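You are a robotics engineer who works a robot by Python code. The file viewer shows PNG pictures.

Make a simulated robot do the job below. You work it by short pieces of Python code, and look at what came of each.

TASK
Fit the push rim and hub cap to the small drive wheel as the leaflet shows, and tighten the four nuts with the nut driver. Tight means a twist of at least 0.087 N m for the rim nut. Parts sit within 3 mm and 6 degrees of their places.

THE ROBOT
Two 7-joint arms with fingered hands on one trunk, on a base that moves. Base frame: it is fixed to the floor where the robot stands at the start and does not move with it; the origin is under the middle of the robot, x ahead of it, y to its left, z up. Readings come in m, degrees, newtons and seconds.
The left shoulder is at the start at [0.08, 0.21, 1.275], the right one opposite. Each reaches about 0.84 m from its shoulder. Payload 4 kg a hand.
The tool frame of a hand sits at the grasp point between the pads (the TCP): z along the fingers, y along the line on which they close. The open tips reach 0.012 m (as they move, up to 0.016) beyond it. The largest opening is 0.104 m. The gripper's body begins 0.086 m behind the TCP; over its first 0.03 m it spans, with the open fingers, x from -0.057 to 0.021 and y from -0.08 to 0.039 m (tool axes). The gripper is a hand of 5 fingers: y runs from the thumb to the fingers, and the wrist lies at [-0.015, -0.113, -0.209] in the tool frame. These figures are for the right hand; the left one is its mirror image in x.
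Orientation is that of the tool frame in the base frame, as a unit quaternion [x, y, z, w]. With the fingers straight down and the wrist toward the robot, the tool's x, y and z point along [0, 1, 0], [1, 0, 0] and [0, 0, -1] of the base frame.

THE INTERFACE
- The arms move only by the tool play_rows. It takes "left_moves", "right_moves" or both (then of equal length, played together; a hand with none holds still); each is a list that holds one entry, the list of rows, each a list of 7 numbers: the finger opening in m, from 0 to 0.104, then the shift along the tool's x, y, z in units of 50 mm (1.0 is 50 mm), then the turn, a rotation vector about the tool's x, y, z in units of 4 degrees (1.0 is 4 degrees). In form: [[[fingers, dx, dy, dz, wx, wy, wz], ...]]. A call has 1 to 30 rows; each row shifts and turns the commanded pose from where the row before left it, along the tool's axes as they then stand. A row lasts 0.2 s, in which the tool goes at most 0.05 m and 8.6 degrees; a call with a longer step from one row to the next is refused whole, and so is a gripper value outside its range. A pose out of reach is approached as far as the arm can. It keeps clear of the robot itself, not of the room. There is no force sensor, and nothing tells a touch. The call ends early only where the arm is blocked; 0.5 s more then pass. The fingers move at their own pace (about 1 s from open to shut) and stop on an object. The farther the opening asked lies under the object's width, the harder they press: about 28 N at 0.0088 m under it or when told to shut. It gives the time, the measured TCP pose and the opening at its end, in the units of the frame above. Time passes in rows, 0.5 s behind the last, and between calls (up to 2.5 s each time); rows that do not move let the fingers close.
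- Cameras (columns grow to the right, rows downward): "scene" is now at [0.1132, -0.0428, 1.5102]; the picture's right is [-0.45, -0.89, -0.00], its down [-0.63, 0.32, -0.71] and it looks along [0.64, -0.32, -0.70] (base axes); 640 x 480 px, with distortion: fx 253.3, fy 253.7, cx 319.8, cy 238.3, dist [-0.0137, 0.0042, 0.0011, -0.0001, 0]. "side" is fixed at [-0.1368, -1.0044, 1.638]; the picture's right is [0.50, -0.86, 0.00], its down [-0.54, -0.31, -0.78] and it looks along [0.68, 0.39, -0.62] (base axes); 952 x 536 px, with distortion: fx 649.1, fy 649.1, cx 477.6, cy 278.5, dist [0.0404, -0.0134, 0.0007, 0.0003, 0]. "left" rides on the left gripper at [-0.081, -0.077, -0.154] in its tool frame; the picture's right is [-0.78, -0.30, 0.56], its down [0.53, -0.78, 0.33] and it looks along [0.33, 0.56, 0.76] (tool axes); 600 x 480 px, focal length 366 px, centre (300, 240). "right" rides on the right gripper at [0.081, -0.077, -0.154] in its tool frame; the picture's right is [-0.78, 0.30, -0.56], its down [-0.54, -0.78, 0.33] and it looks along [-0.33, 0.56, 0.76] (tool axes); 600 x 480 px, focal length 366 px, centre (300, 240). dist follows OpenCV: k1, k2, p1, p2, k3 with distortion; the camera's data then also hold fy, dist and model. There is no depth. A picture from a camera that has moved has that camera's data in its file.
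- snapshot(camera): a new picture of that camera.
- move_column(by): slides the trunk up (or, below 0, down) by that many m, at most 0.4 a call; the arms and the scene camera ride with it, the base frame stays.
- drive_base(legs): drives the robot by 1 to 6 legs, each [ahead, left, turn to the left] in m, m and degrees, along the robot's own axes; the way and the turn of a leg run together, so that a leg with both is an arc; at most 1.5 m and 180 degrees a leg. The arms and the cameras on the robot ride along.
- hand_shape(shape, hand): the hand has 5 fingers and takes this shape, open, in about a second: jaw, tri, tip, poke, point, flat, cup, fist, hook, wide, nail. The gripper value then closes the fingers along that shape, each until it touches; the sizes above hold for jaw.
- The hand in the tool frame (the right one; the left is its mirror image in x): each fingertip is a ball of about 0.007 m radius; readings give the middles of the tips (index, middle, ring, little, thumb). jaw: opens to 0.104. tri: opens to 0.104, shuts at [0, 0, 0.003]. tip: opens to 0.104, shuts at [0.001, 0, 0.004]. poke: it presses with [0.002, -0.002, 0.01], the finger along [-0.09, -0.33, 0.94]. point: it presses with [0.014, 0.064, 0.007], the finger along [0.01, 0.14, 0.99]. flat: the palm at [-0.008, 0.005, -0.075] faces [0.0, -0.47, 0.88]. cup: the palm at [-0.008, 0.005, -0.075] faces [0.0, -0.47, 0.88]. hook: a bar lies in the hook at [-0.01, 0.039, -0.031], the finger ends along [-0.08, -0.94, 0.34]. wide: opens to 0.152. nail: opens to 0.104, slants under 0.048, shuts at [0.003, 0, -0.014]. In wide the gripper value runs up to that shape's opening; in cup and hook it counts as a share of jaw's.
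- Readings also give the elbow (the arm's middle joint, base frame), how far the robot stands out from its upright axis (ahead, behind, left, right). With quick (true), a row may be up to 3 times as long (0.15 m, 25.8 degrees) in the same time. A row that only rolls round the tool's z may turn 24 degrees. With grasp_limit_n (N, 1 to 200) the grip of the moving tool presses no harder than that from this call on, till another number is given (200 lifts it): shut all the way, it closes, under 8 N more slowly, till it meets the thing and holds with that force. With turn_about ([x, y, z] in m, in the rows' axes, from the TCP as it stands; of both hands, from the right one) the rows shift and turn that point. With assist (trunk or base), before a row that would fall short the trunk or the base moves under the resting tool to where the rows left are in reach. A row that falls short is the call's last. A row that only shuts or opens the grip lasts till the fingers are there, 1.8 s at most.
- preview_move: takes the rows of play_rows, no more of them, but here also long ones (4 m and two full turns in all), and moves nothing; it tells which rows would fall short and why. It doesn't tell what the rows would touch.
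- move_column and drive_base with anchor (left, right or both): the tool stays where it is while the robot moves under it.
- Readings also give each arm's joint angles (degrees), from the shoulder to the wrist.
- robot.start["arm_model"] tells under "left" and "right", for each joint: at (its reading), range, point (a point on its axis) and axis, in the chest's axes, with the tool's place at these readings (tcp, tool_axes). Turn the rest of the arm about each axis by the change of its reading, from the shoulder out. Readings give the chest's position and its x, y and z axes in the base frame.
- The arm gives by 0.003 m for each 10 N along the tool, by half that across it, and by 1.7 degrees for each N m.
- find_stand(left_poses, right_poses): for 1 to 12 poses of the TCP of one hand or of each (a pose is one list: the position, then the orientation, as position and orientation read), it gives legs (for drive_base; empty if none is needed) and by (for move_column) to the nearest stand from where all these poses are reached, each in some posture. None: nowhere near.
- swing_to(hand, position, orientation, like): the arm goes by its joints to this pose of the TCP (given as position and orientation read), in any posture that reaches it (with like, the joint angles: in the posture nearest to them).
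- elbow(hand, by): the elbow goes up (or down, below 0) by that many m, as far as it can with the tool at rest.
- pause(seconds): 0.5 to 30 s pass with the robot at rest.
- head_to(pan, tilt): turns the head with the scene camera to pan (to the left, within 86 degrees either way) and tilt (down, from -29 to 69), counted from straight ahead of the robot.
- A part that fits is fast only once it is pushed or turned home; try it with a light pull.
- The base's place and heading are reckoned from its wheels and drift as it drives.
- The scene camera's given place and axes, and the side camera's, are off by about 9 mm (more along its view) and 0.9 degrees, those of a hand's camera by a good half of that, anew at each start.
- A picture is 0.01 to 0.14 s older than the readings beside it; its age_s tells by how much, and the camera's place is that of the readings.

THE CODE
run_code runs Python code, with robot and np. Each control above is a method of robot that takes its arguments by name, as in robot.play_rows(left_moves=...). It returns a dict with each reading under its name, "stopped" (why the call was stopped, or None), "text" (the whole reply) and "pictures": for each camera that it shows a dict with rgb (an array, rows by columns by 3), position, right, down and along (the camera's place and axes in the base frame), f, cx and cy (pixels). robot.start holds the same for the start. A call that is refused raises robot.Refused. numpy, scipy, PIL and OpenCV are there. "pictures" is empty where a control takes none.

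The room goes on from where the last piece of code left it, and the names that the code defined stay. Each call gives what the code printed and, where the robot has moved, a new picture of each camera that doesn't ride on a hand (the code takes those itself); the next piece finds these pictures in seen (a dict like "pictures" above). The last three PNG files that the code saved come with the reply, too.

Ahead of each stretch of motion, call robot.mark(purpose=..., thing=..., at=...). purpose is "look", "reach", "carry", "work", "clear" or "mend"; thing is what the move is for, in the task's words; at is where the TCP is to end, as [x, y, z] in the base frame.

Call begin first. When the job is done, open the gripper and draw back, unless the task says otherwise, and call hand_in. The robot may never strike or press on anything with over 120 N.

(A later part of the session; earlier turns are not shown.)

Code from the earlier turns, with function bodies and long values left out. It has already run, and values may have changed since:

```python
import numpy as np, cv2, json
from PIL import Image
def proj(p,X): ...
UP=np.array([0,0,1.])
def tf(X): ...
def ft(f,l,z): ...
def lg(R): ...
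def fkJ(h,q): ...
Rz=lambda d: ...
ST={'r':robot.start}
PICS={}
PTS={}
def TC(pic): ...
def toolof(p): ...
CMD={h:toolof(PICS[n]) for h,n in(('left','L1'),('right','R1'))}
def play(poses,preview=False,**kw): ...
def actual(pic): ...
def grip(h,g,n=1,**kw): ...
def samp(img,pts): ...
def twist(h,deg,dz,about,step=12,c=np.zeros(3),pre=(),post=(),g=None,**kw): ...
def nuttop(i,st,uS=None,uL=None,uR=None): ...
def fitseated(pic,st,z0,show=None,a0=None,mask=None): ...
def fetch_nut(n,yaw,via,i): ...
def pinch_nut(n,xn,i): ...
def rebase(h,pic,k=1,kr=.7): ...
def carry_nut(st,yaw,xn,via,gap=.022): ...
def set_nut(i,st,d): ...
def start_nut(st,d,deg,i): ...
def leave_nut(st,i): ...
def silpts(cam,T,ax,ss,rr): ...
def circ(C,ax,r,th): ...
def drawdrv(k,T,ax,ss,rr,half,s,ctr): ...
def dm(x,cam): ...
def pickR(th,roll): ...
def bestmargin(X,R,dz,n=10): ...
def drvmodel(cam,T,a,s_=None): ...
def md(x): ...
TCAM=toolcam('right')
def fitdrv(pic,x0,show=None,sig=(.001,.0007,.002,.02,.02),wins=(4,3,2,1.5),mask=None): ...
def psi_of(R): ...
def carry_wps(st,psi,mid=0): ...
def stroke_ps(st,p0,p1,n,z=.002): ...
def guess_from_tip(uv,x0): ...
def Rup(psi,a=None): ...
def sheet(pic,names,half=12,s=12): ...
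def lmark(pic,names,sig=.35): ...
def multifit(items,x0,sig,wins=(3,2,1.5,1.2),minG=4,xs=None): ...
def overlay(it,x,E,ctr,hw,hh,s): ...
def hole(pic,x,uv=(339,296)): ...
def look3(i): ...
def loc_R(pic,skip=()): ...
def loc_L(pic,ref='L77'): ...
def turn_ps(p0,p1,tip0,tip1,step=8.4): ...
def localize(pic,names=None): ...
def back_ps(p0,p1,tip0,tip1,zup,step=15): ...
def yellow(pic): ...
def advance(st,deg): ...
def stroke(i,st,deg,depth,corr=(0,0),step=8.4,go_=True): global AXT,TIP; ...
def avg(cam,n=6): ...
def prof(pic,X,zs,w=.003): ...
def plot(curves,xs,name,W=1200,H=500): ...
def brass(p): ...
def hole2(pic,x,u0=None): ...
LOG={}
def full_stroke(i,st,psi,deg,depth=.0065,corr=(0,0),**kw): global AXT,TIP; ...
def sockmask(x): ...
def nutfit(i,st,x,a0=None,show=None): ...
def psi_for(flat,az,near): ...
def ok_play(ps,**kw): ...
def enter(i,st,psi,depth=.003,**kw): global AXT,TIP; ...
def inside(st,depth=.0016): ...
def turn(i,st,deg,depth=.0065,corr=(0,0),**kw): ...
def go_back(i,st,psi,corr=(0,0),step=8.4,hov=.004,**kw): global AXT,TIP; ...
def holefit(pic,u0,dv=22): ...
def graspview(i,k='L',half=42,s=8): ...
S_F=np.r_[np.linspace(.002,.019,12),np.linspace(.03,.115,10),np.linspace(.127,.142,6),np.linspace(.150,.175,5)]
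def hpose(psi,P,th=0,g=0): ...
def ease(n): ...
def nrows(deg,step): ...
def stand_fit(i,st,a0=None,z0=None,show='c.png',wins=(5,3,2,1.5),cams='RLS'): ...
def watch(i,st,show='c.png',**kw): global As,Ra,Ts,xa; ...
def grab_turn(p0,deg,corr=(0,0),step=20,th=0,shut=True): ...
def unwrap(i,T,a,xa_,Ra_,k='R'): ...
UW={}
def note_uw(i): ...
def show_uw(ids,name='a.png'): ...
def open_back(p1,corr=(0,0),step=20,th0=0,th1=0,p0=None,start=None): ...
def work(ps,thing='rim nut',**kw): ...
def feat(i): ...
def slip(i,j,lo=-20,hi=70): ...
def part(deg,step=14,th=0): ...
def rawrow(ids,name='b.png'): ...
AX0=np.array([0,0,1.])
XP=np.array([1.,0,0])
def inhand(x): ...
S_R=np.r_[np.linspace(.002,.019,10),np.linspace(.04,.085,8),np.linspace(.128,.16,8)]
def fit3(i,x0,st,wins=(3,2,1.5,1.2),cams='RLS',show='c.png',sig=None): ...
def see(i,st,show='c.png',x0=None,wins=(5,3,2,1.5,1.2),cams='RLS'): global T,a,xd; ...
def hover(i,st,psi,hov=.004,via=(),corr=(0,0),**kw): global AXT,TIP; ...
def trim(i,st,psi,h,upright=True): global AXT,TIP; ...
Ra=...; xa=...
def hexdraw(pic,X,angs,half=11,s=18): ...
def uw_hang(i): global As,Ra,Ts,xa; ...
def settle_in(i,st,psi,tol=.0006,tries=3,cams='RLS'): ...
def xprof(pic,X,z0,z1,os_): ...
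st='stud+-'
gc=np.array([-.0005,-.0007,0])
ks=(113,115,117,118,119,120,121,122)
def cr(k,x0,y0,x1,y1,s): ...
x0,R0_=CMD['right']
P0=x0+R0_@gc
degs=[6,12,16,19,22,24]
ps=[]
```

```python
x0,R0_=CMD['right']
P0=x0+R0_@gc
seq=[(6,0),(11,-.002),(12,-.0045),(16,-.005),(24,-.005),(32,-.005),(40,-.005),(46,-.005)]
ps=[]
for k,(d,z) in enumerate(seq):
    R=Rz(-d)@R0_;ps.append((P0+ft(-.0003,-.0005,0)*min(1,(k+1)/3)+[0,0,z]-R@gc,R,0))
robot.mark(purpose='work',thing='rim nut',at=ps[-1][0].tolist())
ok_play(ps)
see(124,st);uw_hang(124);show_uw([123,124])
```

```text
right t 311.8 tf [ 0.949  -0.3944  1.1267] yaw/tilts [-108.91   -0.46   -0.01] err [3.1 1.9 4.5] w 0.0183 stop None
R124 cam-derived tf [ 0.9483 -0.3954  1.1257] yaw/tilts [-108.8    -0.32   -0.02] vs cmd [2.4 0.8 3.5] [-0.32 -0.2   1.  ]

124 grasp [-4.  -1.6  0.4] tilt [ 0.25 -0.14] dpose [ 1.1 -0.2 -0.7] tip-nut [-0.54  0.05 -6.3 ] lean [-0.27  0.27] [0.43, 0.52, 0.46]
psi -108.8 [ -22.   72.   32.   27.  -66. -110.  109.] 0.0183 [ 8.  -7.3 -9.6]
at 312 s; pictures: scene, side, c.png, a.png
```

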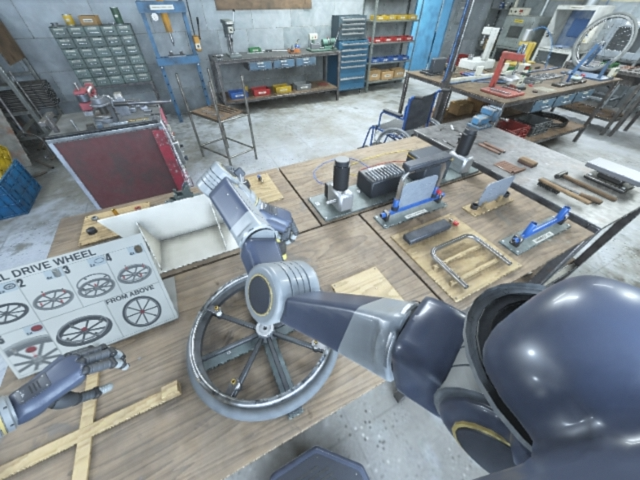

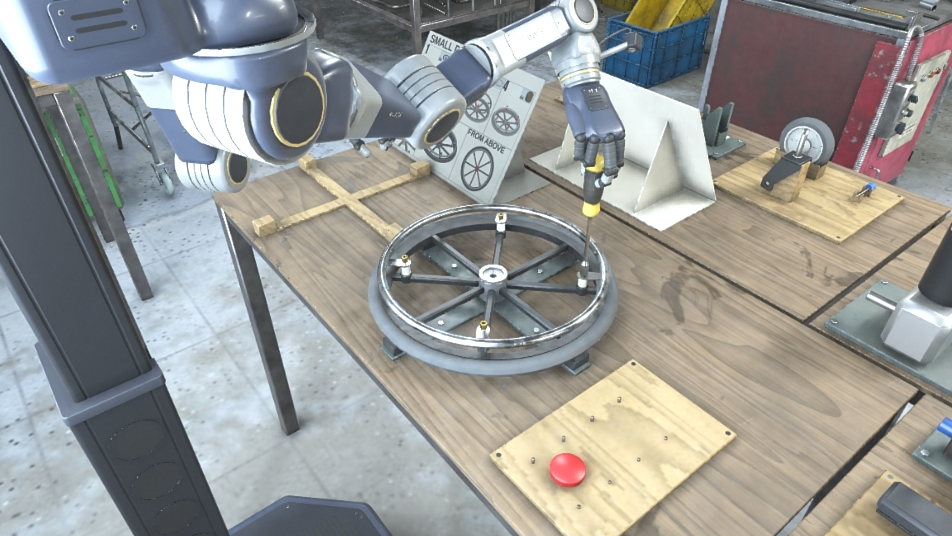

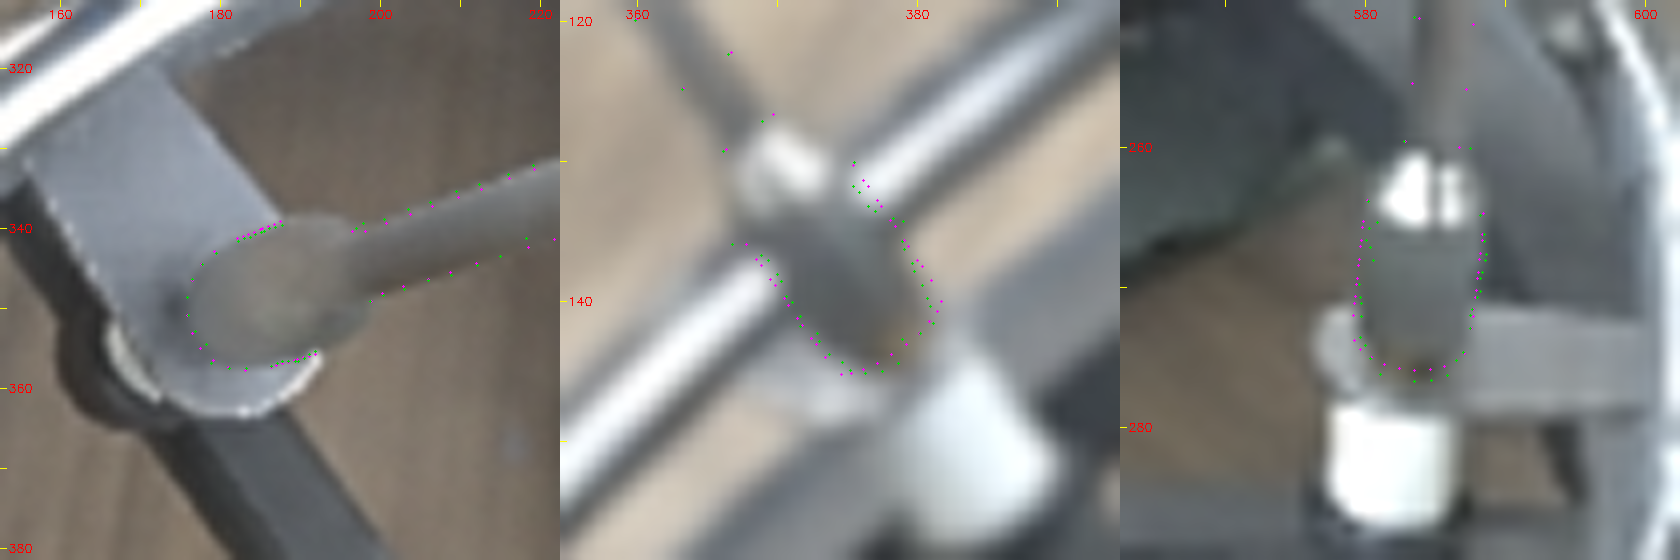

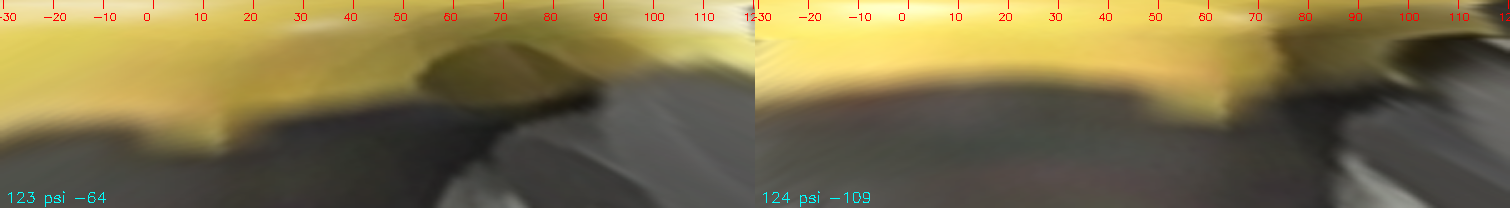

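```python
r0=dict(ST['r'])
robot.mark(purpose='work',thing='rim nut',at=CMD['right'][0].tolist())
grip('right',.05)
As=np.array([0,0,1.]);Ts=np.r_[PTS['n+-'][:2],.926]
watch(125,st);note_uw(125);show_uw([124,125])
def dpose(i,j):
    xi,Ri=toolof(PICS[f'R{i}']);xj,Rj=toolof(PICS[f'R{j}']);print('meta',np.round(tf(xj-xi)*1e3,2),np.round(np.degrees(tf(lg(Rj@Ri.T))),3))
    xi,Ri=actual(f'R{i}');xj,Rj=actual(f'R{j}');print('loc',np.round(tf(xj-xi)*1e3,2),np.round(np.degrees(tf(lg(Rj@Ri.T))),3))
dpose(124,125)
print(r0['right_joint angles'],ST['r']['right_joint angles'])
Image.fromarray(np.hstack([PICS['R124']['rgb'],PICS['R125']['rgb']])).save('b.png')
```

```text
right t 314.0 tf [ 0.9483 -0.3961  1.1218] yaw/tilts [-109.49   -0.11   -0.23] err [ 2.3  0.2 -0.4] w 0.0498 stop None
R125 cam-derived tf [ 0.9473 -0.3955  1.1227] yaw/tilts [-109.47   -0.12   -0.23] vs cmd [1.3 0.8 0.5] [-0.06 -0.07  0.33]

125 foot [-0.1  0.5 -0.6] z 925.4 lean [-0.11 -0.36] dpose [2.1 0.7 0. ] [0.56, 0.47, 0.46] handle in tool [-2.2  0.5  0.4]
meta [-1.08 -0.08 -2.98] [ 0.201  0.212 -0.665]
loc [-1.08 -0.08 -2.98] [ 0.201  0.212 -0.665]
[-22.4, 71.6, 32.4, 27.2, -65.8, -109.7, 109.2] [-22.2, 71.3, 32.7, 27.1, -65.6, -109.7, 109.8]
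at 314 s; pictures: scene, side, c.png, a.png, b.png
```

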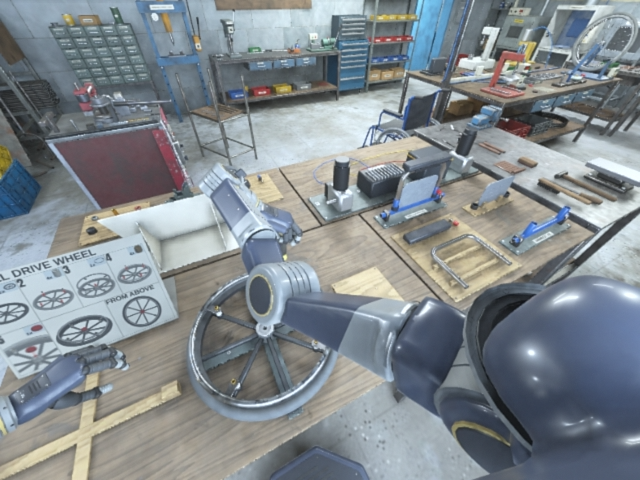

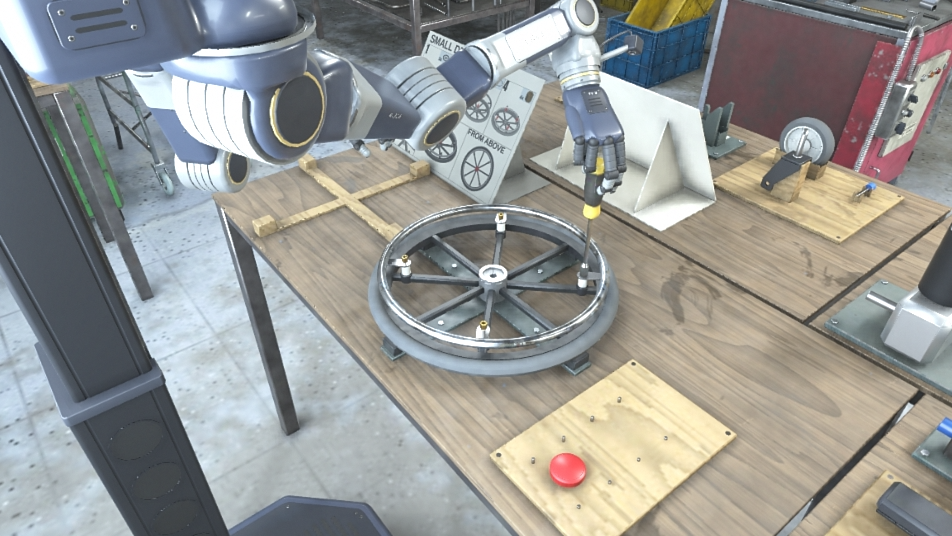

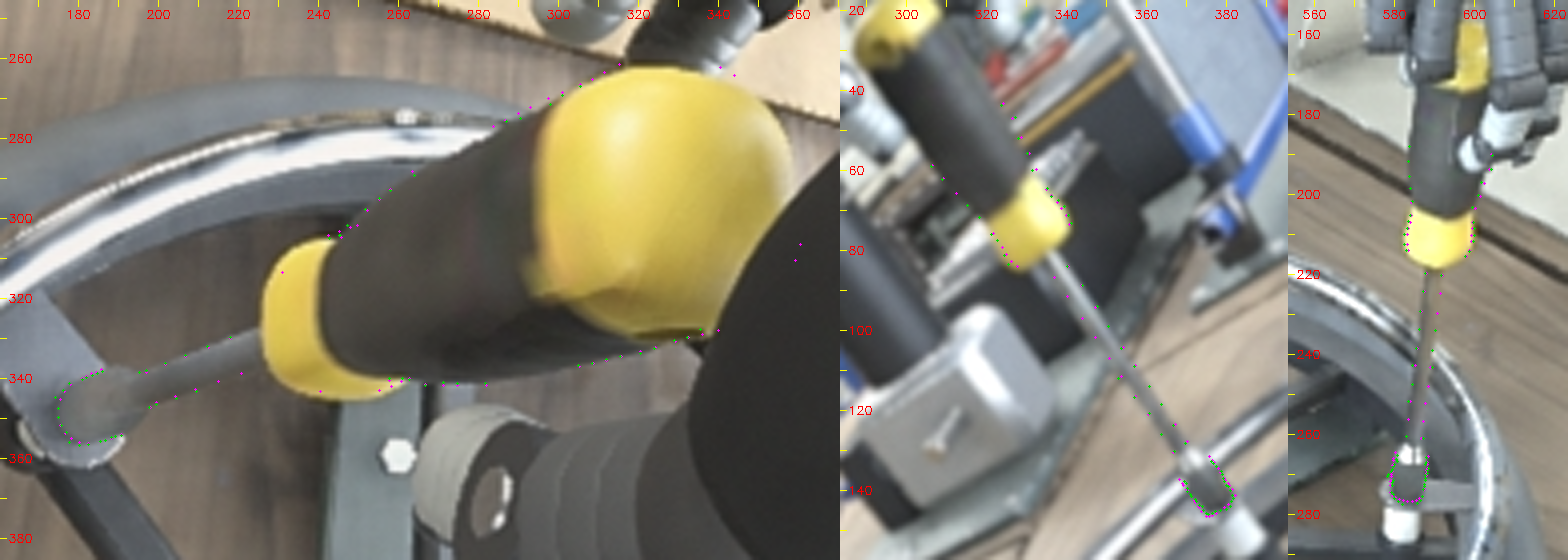

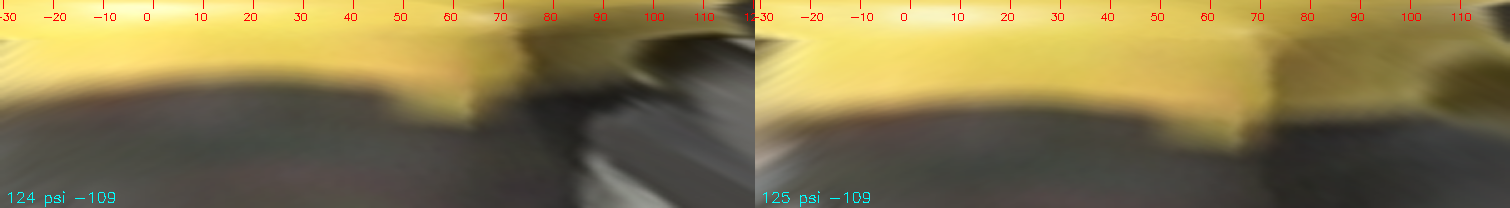

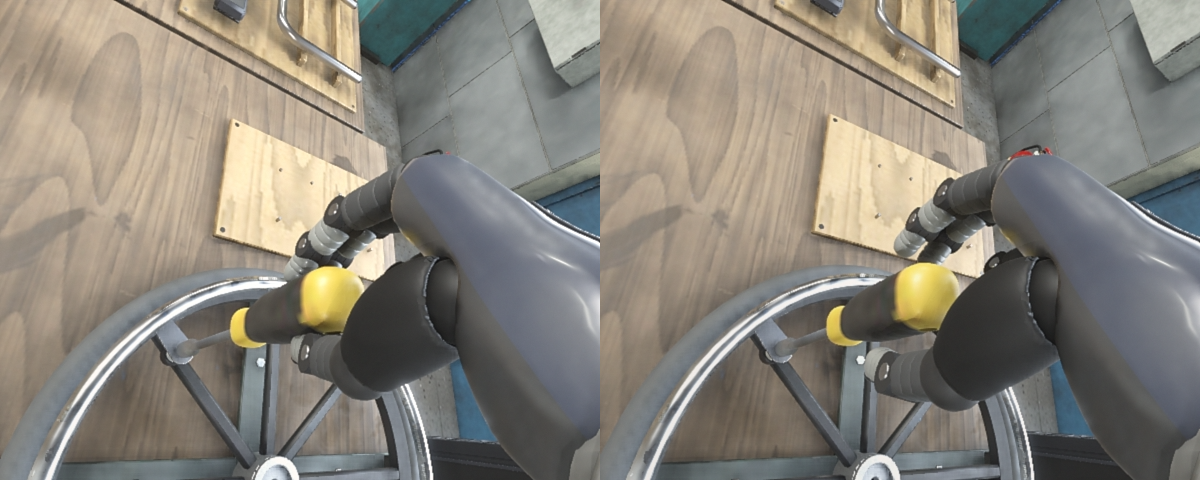

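```python
AM=robot.start['arm_model']['right']
def JT(q):
    o=fkJ('right',np.array(q,float));return o
o=JT(ST['r']['right_joint angles']);print([np.shape(x) for x in o])
```

```text
[(3,), (3, 3), (6, 7), (7, 3)]
at 314 s; pictures: none, as the robot has not moved
```

```python
np.set_printoptions(suppress=True,linewidth=170)
for i in (119,120,121,122,123,124,125):
    q=PICS[f'R{i}']['read']['right_joint angles'];J=JT(q)[2]
    print(i,q,'\n   push10',np.round(J.T@np.r_[0,0,10,0,0,0],2),'twist1',np.round(J.T@np.r_[0,0,0,0,0,1],2))
```

```text
119 [-26.0, 42.7, 29.0, 83.7, -25.9, -83.1, 5.0] 
   push10 [ 0.01  4.91 -1.34  3.37  0.03  1.17  0.09] twist1 [-1.    0.   -0.73 -0.33  0.51  0.05 -0.79]
120 [-23.9, 42.6, 29.1, 83.8, -20.1, -83.1, -3.2] 
   push10 [ 0.01  4.99 -1.23  3.39  0.19  1.15  0.09] twist1 [-1.    0.   -0.74 -0.33  0.51 -0.03 -0.79]
121 [-29.8, 53.7, 27.0, 62.8, -58.2, -95.4, 61.3] 
   push10 [ 0.01  4.77 -1.87  2.84 -0.96  0.67  0.09] twist1 [-1.    0.   -0.59 -0.36  0.37  0.53 -0.79]
122 [-28.1, 62.0, 29.9, 47.6, -65.7, -102.8, 83.1] 
   push10 [ 0.01  4.83 -1.93  2.5  -1.13  0.26  0.09] twist1 [-1.    0.   -0.47 -0.44  0.25  0.61 -0.79]
123 [-30.5, 52.9, 28.1, 64.3, -58.0, -94.4, 58.7] 
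   push10 [ 0.01  4.72 -1.89  2.85 -0.93  0.69  0.09] twist1 [-1.    0.   -0.6  -0.37  0.37  0.52 -0.79]
124 [-22.4, 71.6, 32.4, 27.2, -65.8, -109.7, 109.2] 
   push10 [ 0.01  5.02 -1.61  2.19 -1.09 -0.25  0.09] twist1 [-1.    0.   -0.32 -0.51  0.09  0.57 -0.8 ]
125 [-22.2, 71.3, 32.7, 27.1, -65.6, -109.7, 109.8] 
   push10 [ 0.01  5.01 -1.59  2.18 -1.08 -0.27  0.09] twist1 [-1.    0.   -0.32 -0.51  0.08  0.57 -0.8 ]
at 314 s; pictures: none, as the robot has not moved
```

```python
TIGHT={'stud+-':True}
for k in sorted(LOG)[:22]:
    L=LOG[k];Ra_=actual(f'R{k}')[1];aa=Ra_.T@-L['a'];print(k,L['st'],np.round(L['xd']*1e3,1),'psi %.0f'%psi_of(Ra_),'th %.1f'%np.degrees(np.arctan2(aa[0],aa[2])),'side %.1f'%np.degrees(aa[1]),np.round(Ra_.T@(L['T']-actual(f'R{k}')[0])*1e3,1),np.round(tf(L['T']-PTS['n'+L['st'][4:]])*1e3,1))
print(S_F, {k:tf(PTS[k]) for k in ('n++','n--','n-+','n+-')})
```

```text
86 stud+- [  -4.2   -0.3    3.  -139.2   -9.2] psi -50 th 30.1 side -0.5 [ 94.2  -1.  171.5] [-2.2 -1.9  4.9]
87 stud+- [  -4.     0.     3.3 -143.4  -22.2] psi 133 th 29.8 side -1.3 [ 93.3  -3.6 170.3] [ 6.9  3.3 11.4]
88 stud+- [  -4.8    0.3    3.7 -139.   -24.4] psi 131 th 30.1 side -1.4 [ 93.8  -4.4 171. ] [0.3 0.6 0.6]
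89 stud+- [  -5.7   -0.1    3.2 -134.3  -26.7] psi -54 th 30.4 side -1.5 [ 93.9  -5.2 171.5] [ 0.   0.4 -3.8]
90 stud+- [  -5.7    0.1    5.4 -158.2  -20. ] psi 130 th 29.0 side -1.1 [ 91.1  -3.8 174.6] [-0.6  3.2  7.3]
91 stud+- [  -3.8   -0.7    5.  -175.6  -20.5] psi 129 th 28.0 side -1.2 [ 89.5  -4.7 174.5] [0.3 0.6 1.6]
92 stud+- [  -6.    -0.6    3.7 -172.9  -26.3] psi -55 th 28.2 side -1.5 [ 88.4  -5.1 175.6] [-0.1  0.1 -8.3]
104 stud+- [ 0.1 -0.8  0.9  2.7  2.8] psi 50 th 0.2 side 0.2 [  1.6  -0.3 198.2] [-1.9  0.1 37.3]
105 stud+- [ 1.3 -1.   1.6 -8.2  8.2] psi 56 th -0.5 side 0.5 [ -0.    0.3 198.8] [1.3 0.1 5.9]
106 stud+- [ 1.  -0.7  1.1 -9.8  5.2] psi 56 th -0.6 side 0.3 [ -1.1  -0.1 198. ] [ 0.1 -0.9  1.7]
107 stud+- [ 0.4 -0.9  0.8 -0.9  1.2] psi 59 th -0.0 side 0.1 [  0.3  -1.1 197.9] [-1.5  0.6  1.6]
108 stud+- [ 0.2 -0.8  1.  17.7 -7.7] psi 59 th 1.0 side -0.4 [  3.5  -2.7 198. ] [-4.  -0.3  3.2]
109 stud+- [-0.2 -2.6  1.3 18.8 -0.5] psi 59 th 1.1 side -0.0 [  3.5  -2.8 198.2] [0.3 0.6 3.1]
110 stud+- [ 0.1 -0.7  0.7 10.8 -9.2] psi 59 th 0.6 side -0.5 [  1.9  -2.7 197.6] [ 1.9 -0.5  2.2]
111 stud+- [-0.6 -0.3  1.4  7.2 -7.5] psi 43 th 0.4 side -0.4 [  1.2  -2.4 198.7] [1.8 1.4 2.9]
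112 stud+- [-0.3 -0.4  2.   1.5 -3.1] psi 43 th 0.1 side -0.2 [  0.1  -1.7 199.3] [1.4 0.1 3. ]
113 stud+- [-0.1 -0.5  1.6  4.7 -3.3] psi 43 th 0.3 side -0.2 [  0.4  -2.  198.6] [-0.3  1.   3.5]
114 stud+- [-0.  -0.7  0.2  3.4 -4.3] psi 43 th 0.2 side -0.2 [  0.7  -2.3 197.1] [-0.9  0.3  3.5]
115 stud+- [-0.6 -0.8 -0.2  1.8 -3.5] psi 43 th 0.1 side -0.2 [ -0.6  -2.  196.8] [0.7 0.3 2.2]
116 stud+- [-0.6 -1.2  0.2  5.2 -7.2] psi 27 th 0.3 side -0.4 [  0.2  -3.1 197.3] [ 0.1 -0.5  2.1]
117 stud+- [-0.8 -1.4  0.1 16.3 -4.3] psi 47 th 0.9 side -0.2 [  2.2  -3.1 197.2] [-1.5  0.3  4.2]
118 stud+- [ -0.8  -0.9   0.3  13.9 -11.8] psi 52 th 0.8 side -0.7 [  1.9  -3.9 197.5] [-0.6  0.6  1.9]
[0.002  0.0035 0.0051 0.0066 0.0082 0.0097 0.0113 0.0128 0.0144 0.0159 0.0175 0.019  0.03   0.0394 0.0489 0.0583 0.0678 0.0772 0.0867 0.0961 0.1056 0.115  0.127  0.13
 0.133  0.136  0.139  0.142  0.15   0.1562 0.1625 0.1687 0.175 ] {'n++': array([ 0.949 , -0.1647,  0.9395]), 'n--': array([ 0.7185, -0.3924,  0.9388]), 'n-+': array([ 0.7199, -0.1633,  0.9392]), 'n+-': array([ 0.9477, -0.3938,  0.9339])}
at 314 s; pictures: none, as the robot has not moved
```

```python
def setgrasp(th):
    global AX0,XP
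    t=np.radians(th);AX0=np.array([np.sin(t),0,np.cos(t)]);XP=np.array([np.cos(t),0,-np.sin(t)])
CMD['right']=(xa,Ra)
Pg=Ts+UP*.195
def trial(pg,pe,pend,st2,th=30,step=25):
    N=PTS['n'+st2[4:]];p0=psi_of(Ra);ps=[]
    n=int(np.ceil(abs(pg-p0)/40))
    for k in np.linspace(0,1,n+1)[1:]: ps.append(hpose(p0+(pg-p0)*k,Pg,th*k,.05))
    ps.append(hpose(pg,Pg+[0,0,.045],th,.05))
    for k in(.33,.66,1): ps.append(hpose(pg+(pe-pg)*k,(Pg+[0,0,.045])*(1-k)+k*(N+[0,0,.23]),th,.05))
    ps.append(hpose(pe,N+[0,0,.19],th,.05));n0=len(ps)
    ys=np.arange(pe-step,pend-1,-step)
    for y in ys: ps.append(hpose(y,N+[0,0,.19],th,.05))
    t=play({'right':ps[:30]},True);print(pg,pe,pend,'n0',n0,ys[:30-n0],'\n  ',t[:600])
trial(45,200,-150,'stud-+')
trial(45,160,-150,'stud-+')
trial(45,130,-150,'stud-+')
```

```text
45 200 -150 n0 9 [ 175  150  125  100   75   50   25    0  -25  -50  -75 -100 -125 -150] 
   every row is in reach
right fingertips at the last pose, as now bent (base frame): [[0.584, -0.418, 1.121], [0.582, -0.402, 1.13], [0.623, -0.412, 1.19], [0.623, -0.404, 1.201], [0.647, -0.4, 1.127]]
45 160 -150 n0 9 [ 135  110   85   60   35   10  -15  -40  -65  -90 -115 -140] 
   every row is in reach
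right fingertips at the last pose, as now bent (base frame): [[0.587, -0.423, 1.121], [0.582, -0.408, 1.13], [0.624, -0.411, 1.19], [0.623, -0.403, 1.201], [0.646, -0.395, 1.126]]
45 130 -150 n0 9 [ 105   80   55   30    5  -20  -45  -70  -95 -120 -145] 
   every row is in reach
right fingertips at the last pose, as now bent (base frame): [[0.586, -0.42, 1.121], [0.582, -0.405, 1.13], [0.624, -0.411, 1.19], [0.623, -0.404, 1.201], [0.647, -0.397, 1.127]]
at 314 s; pictures: scene, side
```

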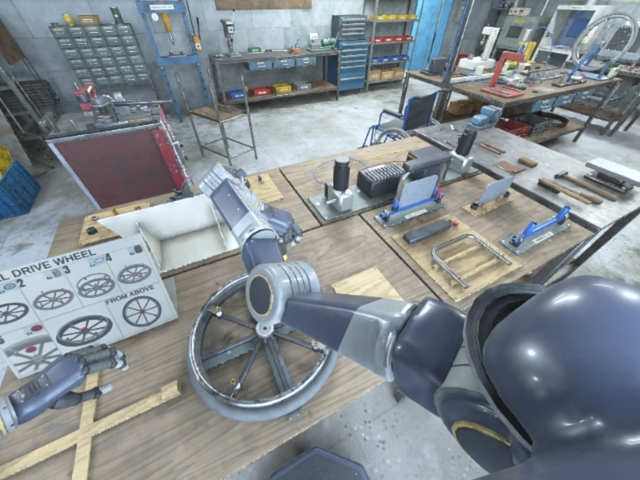

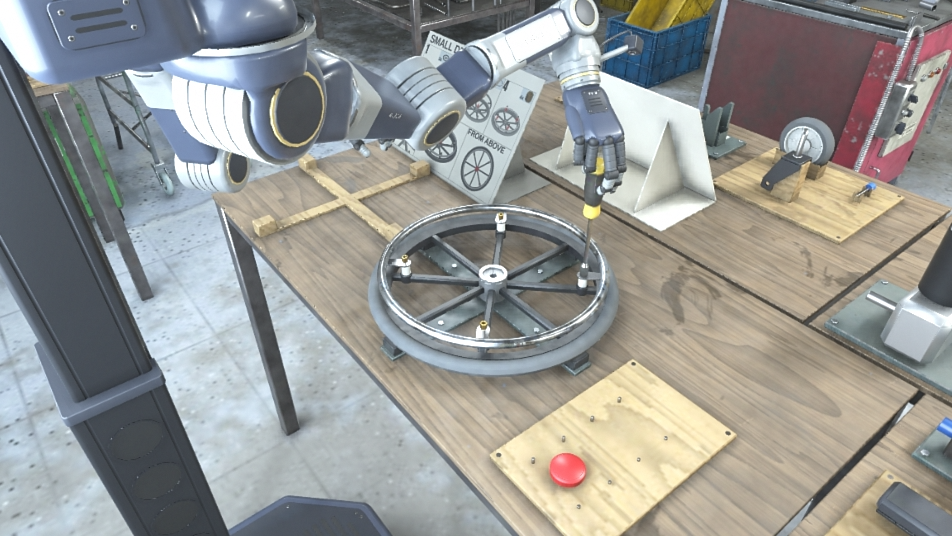

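```python
SG=.195
CMD['right']=(xa,Ra)
ps=open_back(50,(0,0),th1=30)[1:]
robot.mark(purpose='reach',thing='nut driver',at=ps[-1][0].tolist())
ok_play(ps,quick=True)
watch(126,st)
print(ST['r']['right_joint angles'])
Image.fromarray(PICS['R126']['rgb']).save('b.png')
```

```text
right t 316.4 tf [ 0.9428 -0.3917  1.1195] yaw/tilts [ 47.39  10.02 -28.45] err [-4.   0.1 -0.7] w 0.0511 stop None
R126 cam-derived tf [ 0.9428 -0.3952  1.1183] yaw/tilts [ 47.4   10.11 -28.57] vs cmd [-4.  -3.4 -2. ] [-0.12 -0.1  -0.01]

126 foot [-0.4 -0.3  0.1] z 925.4 lean [0.04 0.13] dpose [0.9 0.3 0.3] [0.47, 0.48, 0.41] handle in tool [-2.7  3.3 -0.6]
[-17.4, 31.9, 22.3, 91.0, 5.0, -77.3, -66.0]
at 316 s; pictures: scene, side, c.png, b.png
```

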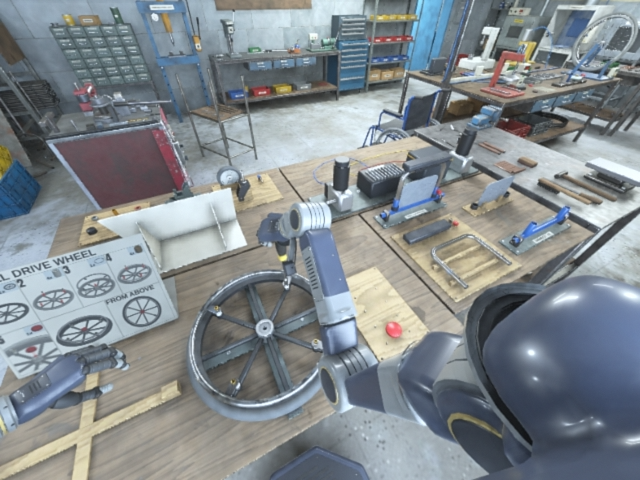

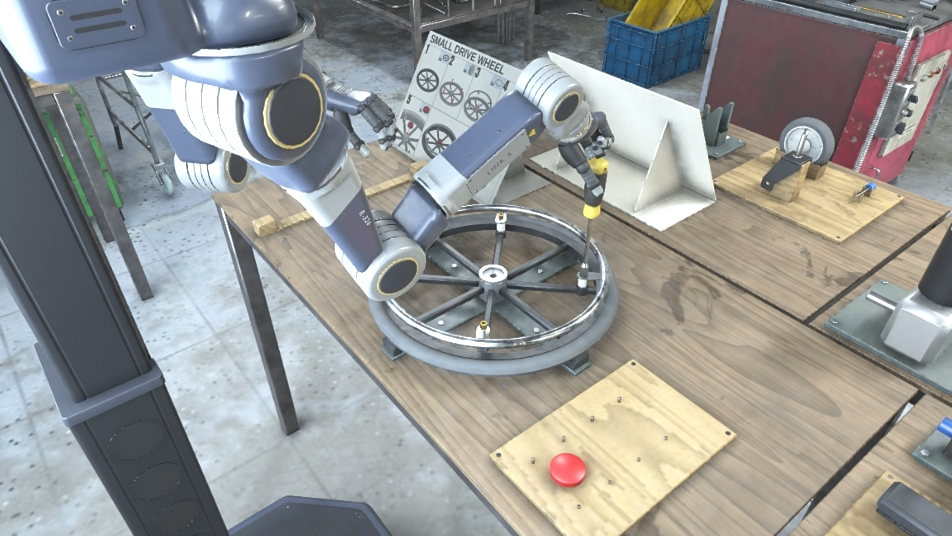

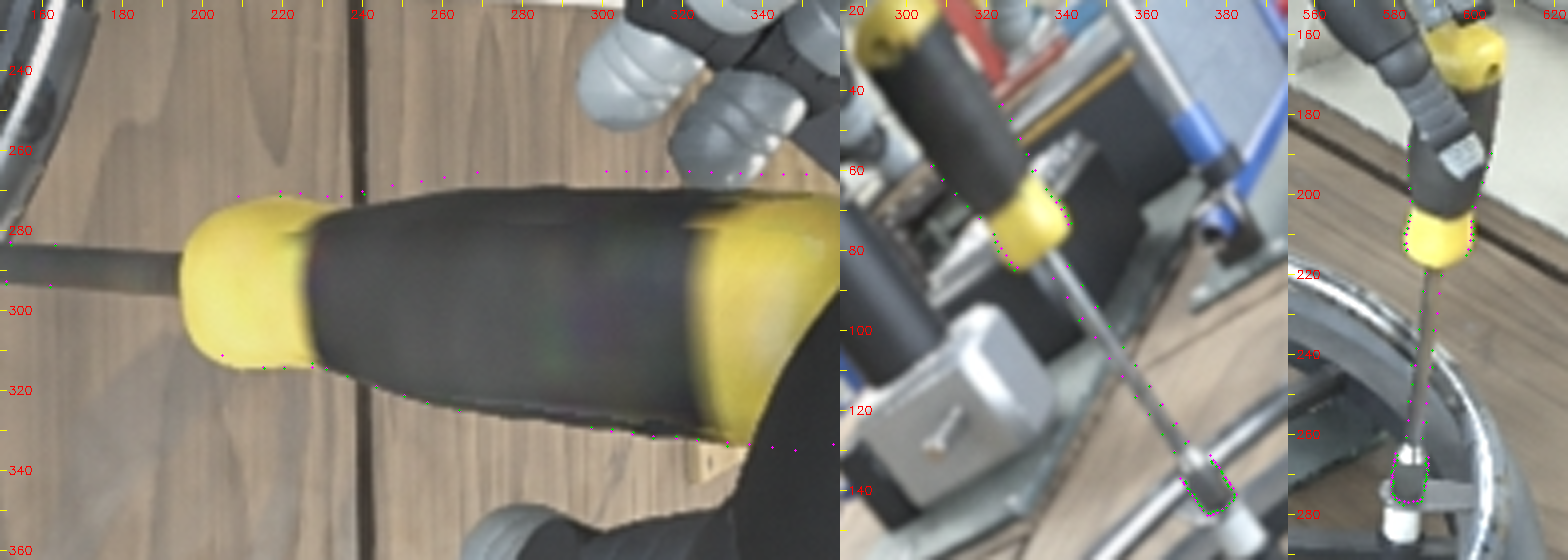

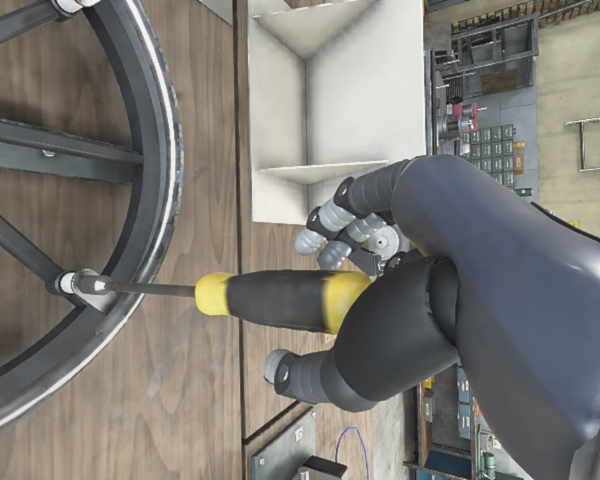

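```python
CMD['right']=(xa,Ra);Pg=Ts+As*SG
ps=[hpose(50,Pg,30,.04),hpose(50,Pg,30,0)]
robot.mark(purpose='reach',thing='nut driver',at=ps[-1][0].tolist())
ps2=[hpose(50,Pg+[0,0,z],30,0) for z in(.005,.015,.03,.042)]
robot.mark(purpose='carry',thing='nut driver',at=ps2[-1][0].tolist())
ok_play(ps+ps2,grasp_limit_n=22)
setgrasp(30);xd=np.array([-.001,-.0006,0,0,0.])
see(127,st,wins=(8,5,3,2,1.5,1.2))
Image.fromarray(PICS['R127']['rgb']).save('b.png')
```

```text
right t 319.4 tf [ 0.9489 -0.3876  1.1647] yaw/tilts [ 47.37  10.17 -28.25] err [2.3 4.5 2.4] w 0.0198 stop None
R127 cam-derived tf [ 0.9483 -0.3877  1.1627] yaw/tilts [ 47.5   10.09 -28.19] vs cmd [1.7 4.4 0.4] [0.14 0.16 0.02]
n++ [-2.2 -2.5] 
R127 loc [ 0.9 -1.4  0.1] [-0.02 -0.02 -0.02] cost 1.6 1
127 grasp [-1.1 -2.1 -2.3] tilt [0.23 0.13] dpose [-1.  -0.5 -0.1] tip-nut [-0.37  3.27 36.21] lean [ 0.26 -0.31] [0.56, 0.43, 0.48]
psi 50.0 [-18.  39.  22.  92.   2. -84. -65.] 0.0198 [ 9.4 -9.   0.3]
at 319 s; pictures: scene, side, c.png, b.png
```

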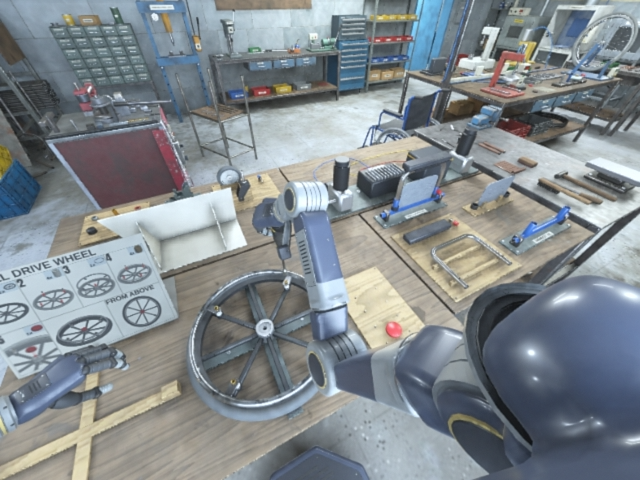

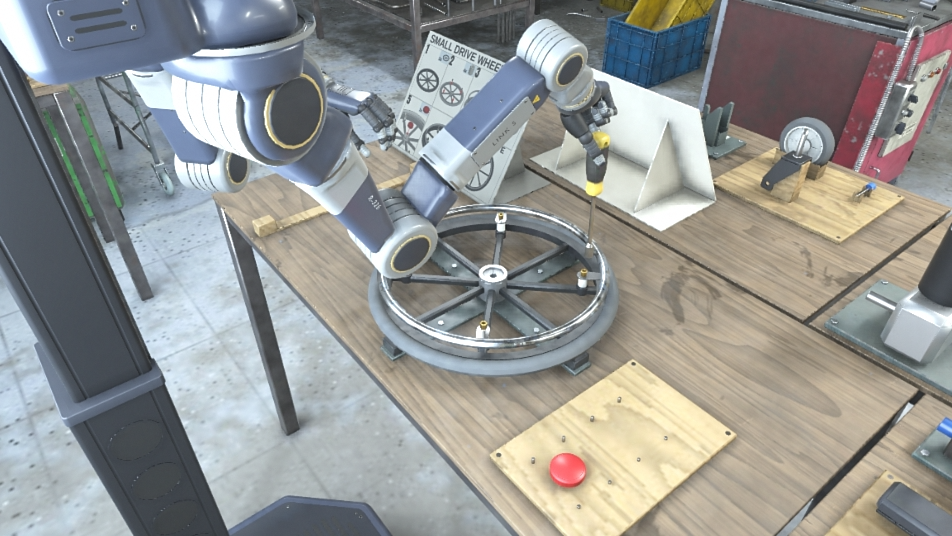

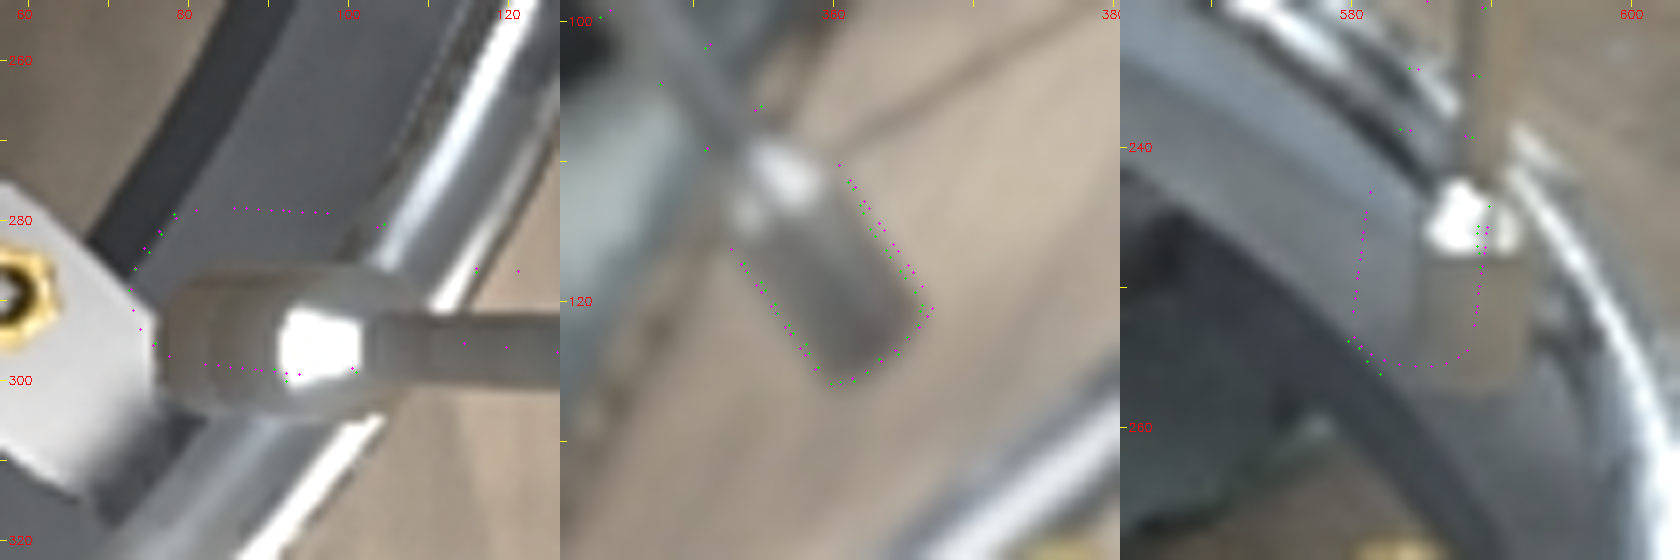

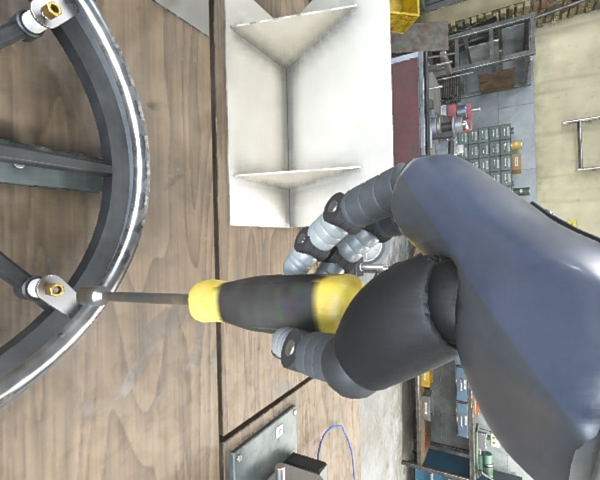

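```python
def init_inhand(i,x0,rng=.07,n=15):
    im=PICS[f'R{i}']['rgb'].astype(np.float32);best=None
    for t1 in np.linspace(-rng,rng,n):
        for t2 in np.linspace(-rng,rng,n):
            x=x0.copy();x[3]+=t1;x[4]+=t2
            T_,a_=inhand(x);P,Q=drvmodel(TCAM,T_,-a_,S_R);u=proj(TCAM,P);v=proj(TCAM,Q)-u;v/=np.linalg.norm(v,axis=1)[:,None]+1e-9;nn=np.c_[-v[:,1],v[:,0]]
            m=u[:,0]<262;d=np.linalg.norm(samp(im,(u+nn*1.5)[None])-samp(im,(u-nn*1.5)[None]),axis=-1)[0];sc=np.minimum(d[m],40).mean()
            if best is None or sc>best[0]: best=(sc,x)
    print('init',round(float(best[0]),1),np.round(np.degrees(best[1][3:]),1));return best[1]
x_=init_inhand(127,np.array([-.001,-.0006,0,0,0.]))
xd,T,a=fit3(127,x_,st,wins=(4,3,2,1.5,1.2));LOG[127]=dict(xd=xd.copy(),T=T,a=a,st=st)
```

```text
init 33.6 [-4.  0.]
127 grasp [ 0.4 -1.2  0.1] tilt [-3.82  0.18] dpose [-0.5  0.8 -0.2] tip-nut [10.15 -2.53 34.03] lean [-2.86  2.26] [0.45, 0.48, 0.49]
at 319 s; pictures: c.png
```

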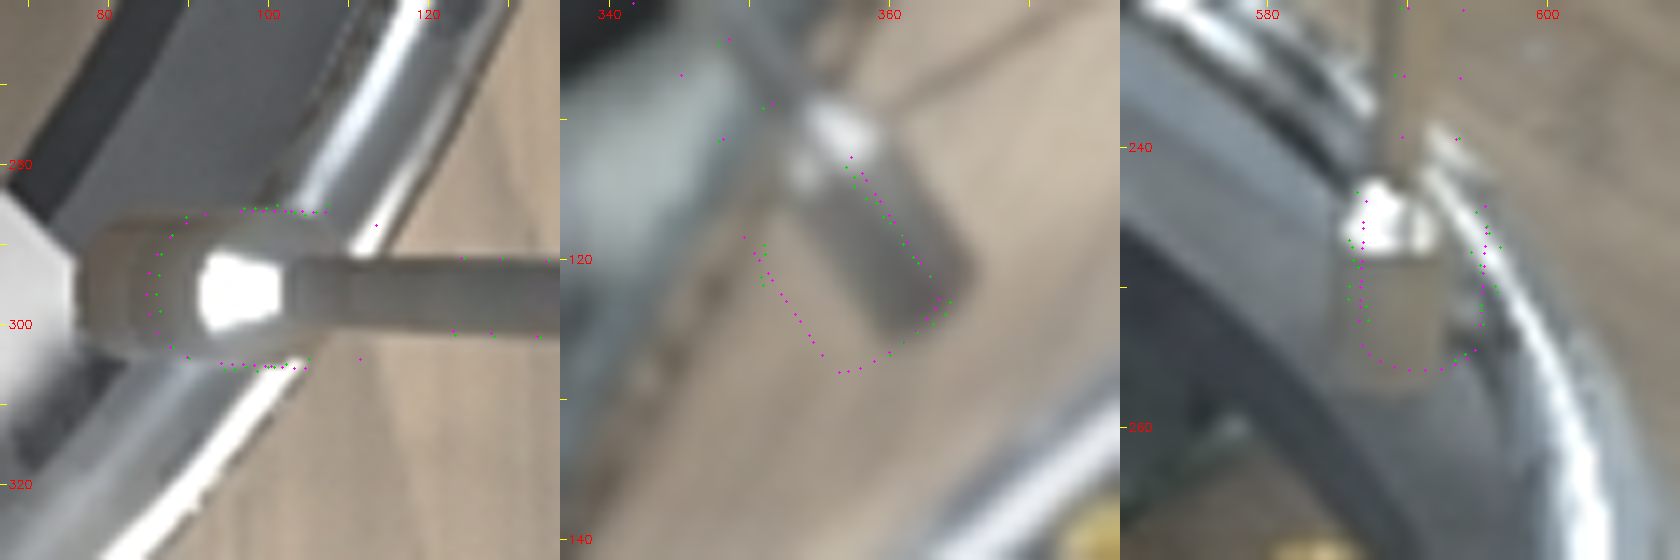

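```python
def init_inhand(i,x0,rng=.08,n=21):
    xa_,Ra_=actual(f'R{i}');best=None
    cams=[(PICS[f'R{i}']['rgb'].astype(np.float32),None,S_R,1.5)]+[(PICS[f'{k}{i}']['rgb'].astype(np.float32),TC(f'{k}{i}'),S_F,1.2) for k in 'LS']
    for t1 in np.linspace(-rng,rng,n):
        for t2 in np.linspace(-rng,rng,n):
            x=x0.copy();x[3]+=t1;x[4]+=t2;T_,a_=inhand(x);sc=0
            for im,cam,ss,w in cams:
                if cam is None: c=TCAM;P,Q=drvmodel(c,T_,-a_,ss)
                else: c=cam;P,Q=drvmodel(c,xa_+Ra_@T_,-Ra_@a_,ss)
                u=proj(c,P);v=proj(c,Q)-u;v/=np.linalg.norm(v,axis=1)[:,None]+1e-9;nn=np.c_[-v[:,1],v[:,0]]
                m=(u[:,0]<262) if cam is None else np.ones(len(u),bool)
                d=np.linalg.norm(samp(im,(u+nn*w)[None])-samp(im,(u-nn*w)[None]),axis=-1)[0];sc+=np.minimum(d[m],40).mean()
            if best is None or sc>best[0]: best=(sc,x)
    print('init',round(float(best[0]),1),np.round(np.degrees(best[1][3:]),1));return best[1]
x_=init_inhand(127,np.array([-.001,-.0006,0,0,0.]))
xd,T,a=fit3(127,x_,st,wins=(3,2,1.5,1.2));LOG[127]=dict(xd=xd.copy(),T=T,a=a,st=st)
```

```text
init 100.4 [-1.4 -1.4]
127 grasp [ 0.8 -1.2 -0.3] tilt [-2.17 -0.91] dpose [-0.7 -0.8 -0. ] tip-nut [ 3.   -3.04 34.45] lean [-0.91  2.03] [0.4, 0.44, 0.33]
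at 319 s; pictures: c.png
```

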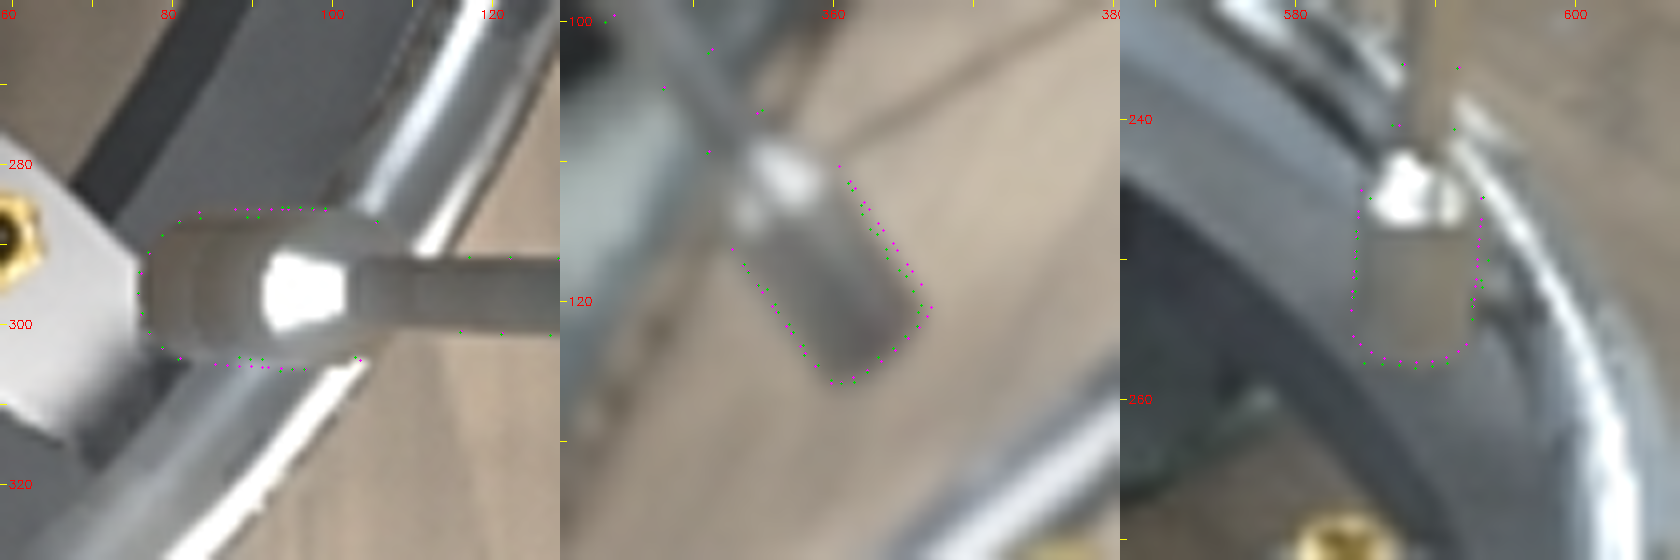

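```python
st='stud-+'
ps=hover(127,st,172,hov=.008,via=[((0.835,-0.28,0.975),111)],v=.045,w=8.4)
print(len(ps))
robot.mark(purpose='carry',thing='nut driver',at=ps[-1][0].tolist())
ok_play(ps)
def see2(i,st,**kw):
    global xd,T,a
    look3(i);loc_R(f'R{i}',['n'+st[4:]]);loc_L(f'L{i}')
    x_=init_inhand(i,xd,.03,9);xd,T,a=fit3(i,x_,st,wins=(3,2,1.5,1.2))
    print('psi %.1f'%psi_of(actual(f'R{i}')[1]),np.round(ST['r']['right_joint angles']),ST['r']['right_width'],(np.array(ST['r']['right_fingertips'])[[0,1,4],0]*1e3).round(1));LOG[i]=dict(xd=xd.copy(),T=T,a=a,st=st)
see2(128,st)
Image.fromarray(np.hstack([PICS['R128']['rgb'],PICS['L128']['rgb']])).save('b.png')
```

```text
16
right t 323.5 tf [ 0.7179 -0.1623  1.1456] yaw/tilts [169.38   8.52 -26.59] err [-0.9  0.1  2. ] w 0.0191 stop None
R128 cam-derived tf [ 0.7175 -0.1617  1.1449] yaw/tilts [169.32   8.31 -26.6 ] vs cmd [-1.4  0.7  1.3] [ 0.04  0.23 -0.44]

init 77.3 [-3.9 -0.9]
128 grasp [-1.1 -1.2  0.6] tilt [-3.16 -0.48] dpose [ 0.4  0.5 -0.3] tip-nut [-2.39  6.47  9.7 ] lean [ 0.51 -0.99] [0.45, 0.38, 0.3]
psi 171.6 [  -0.   47.  -36.   79.   80. -115. -117.] 0.0191 [ 8.  -8.1  1.1]
at 324 s; pictures: scene, side, c.png, b.png
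```

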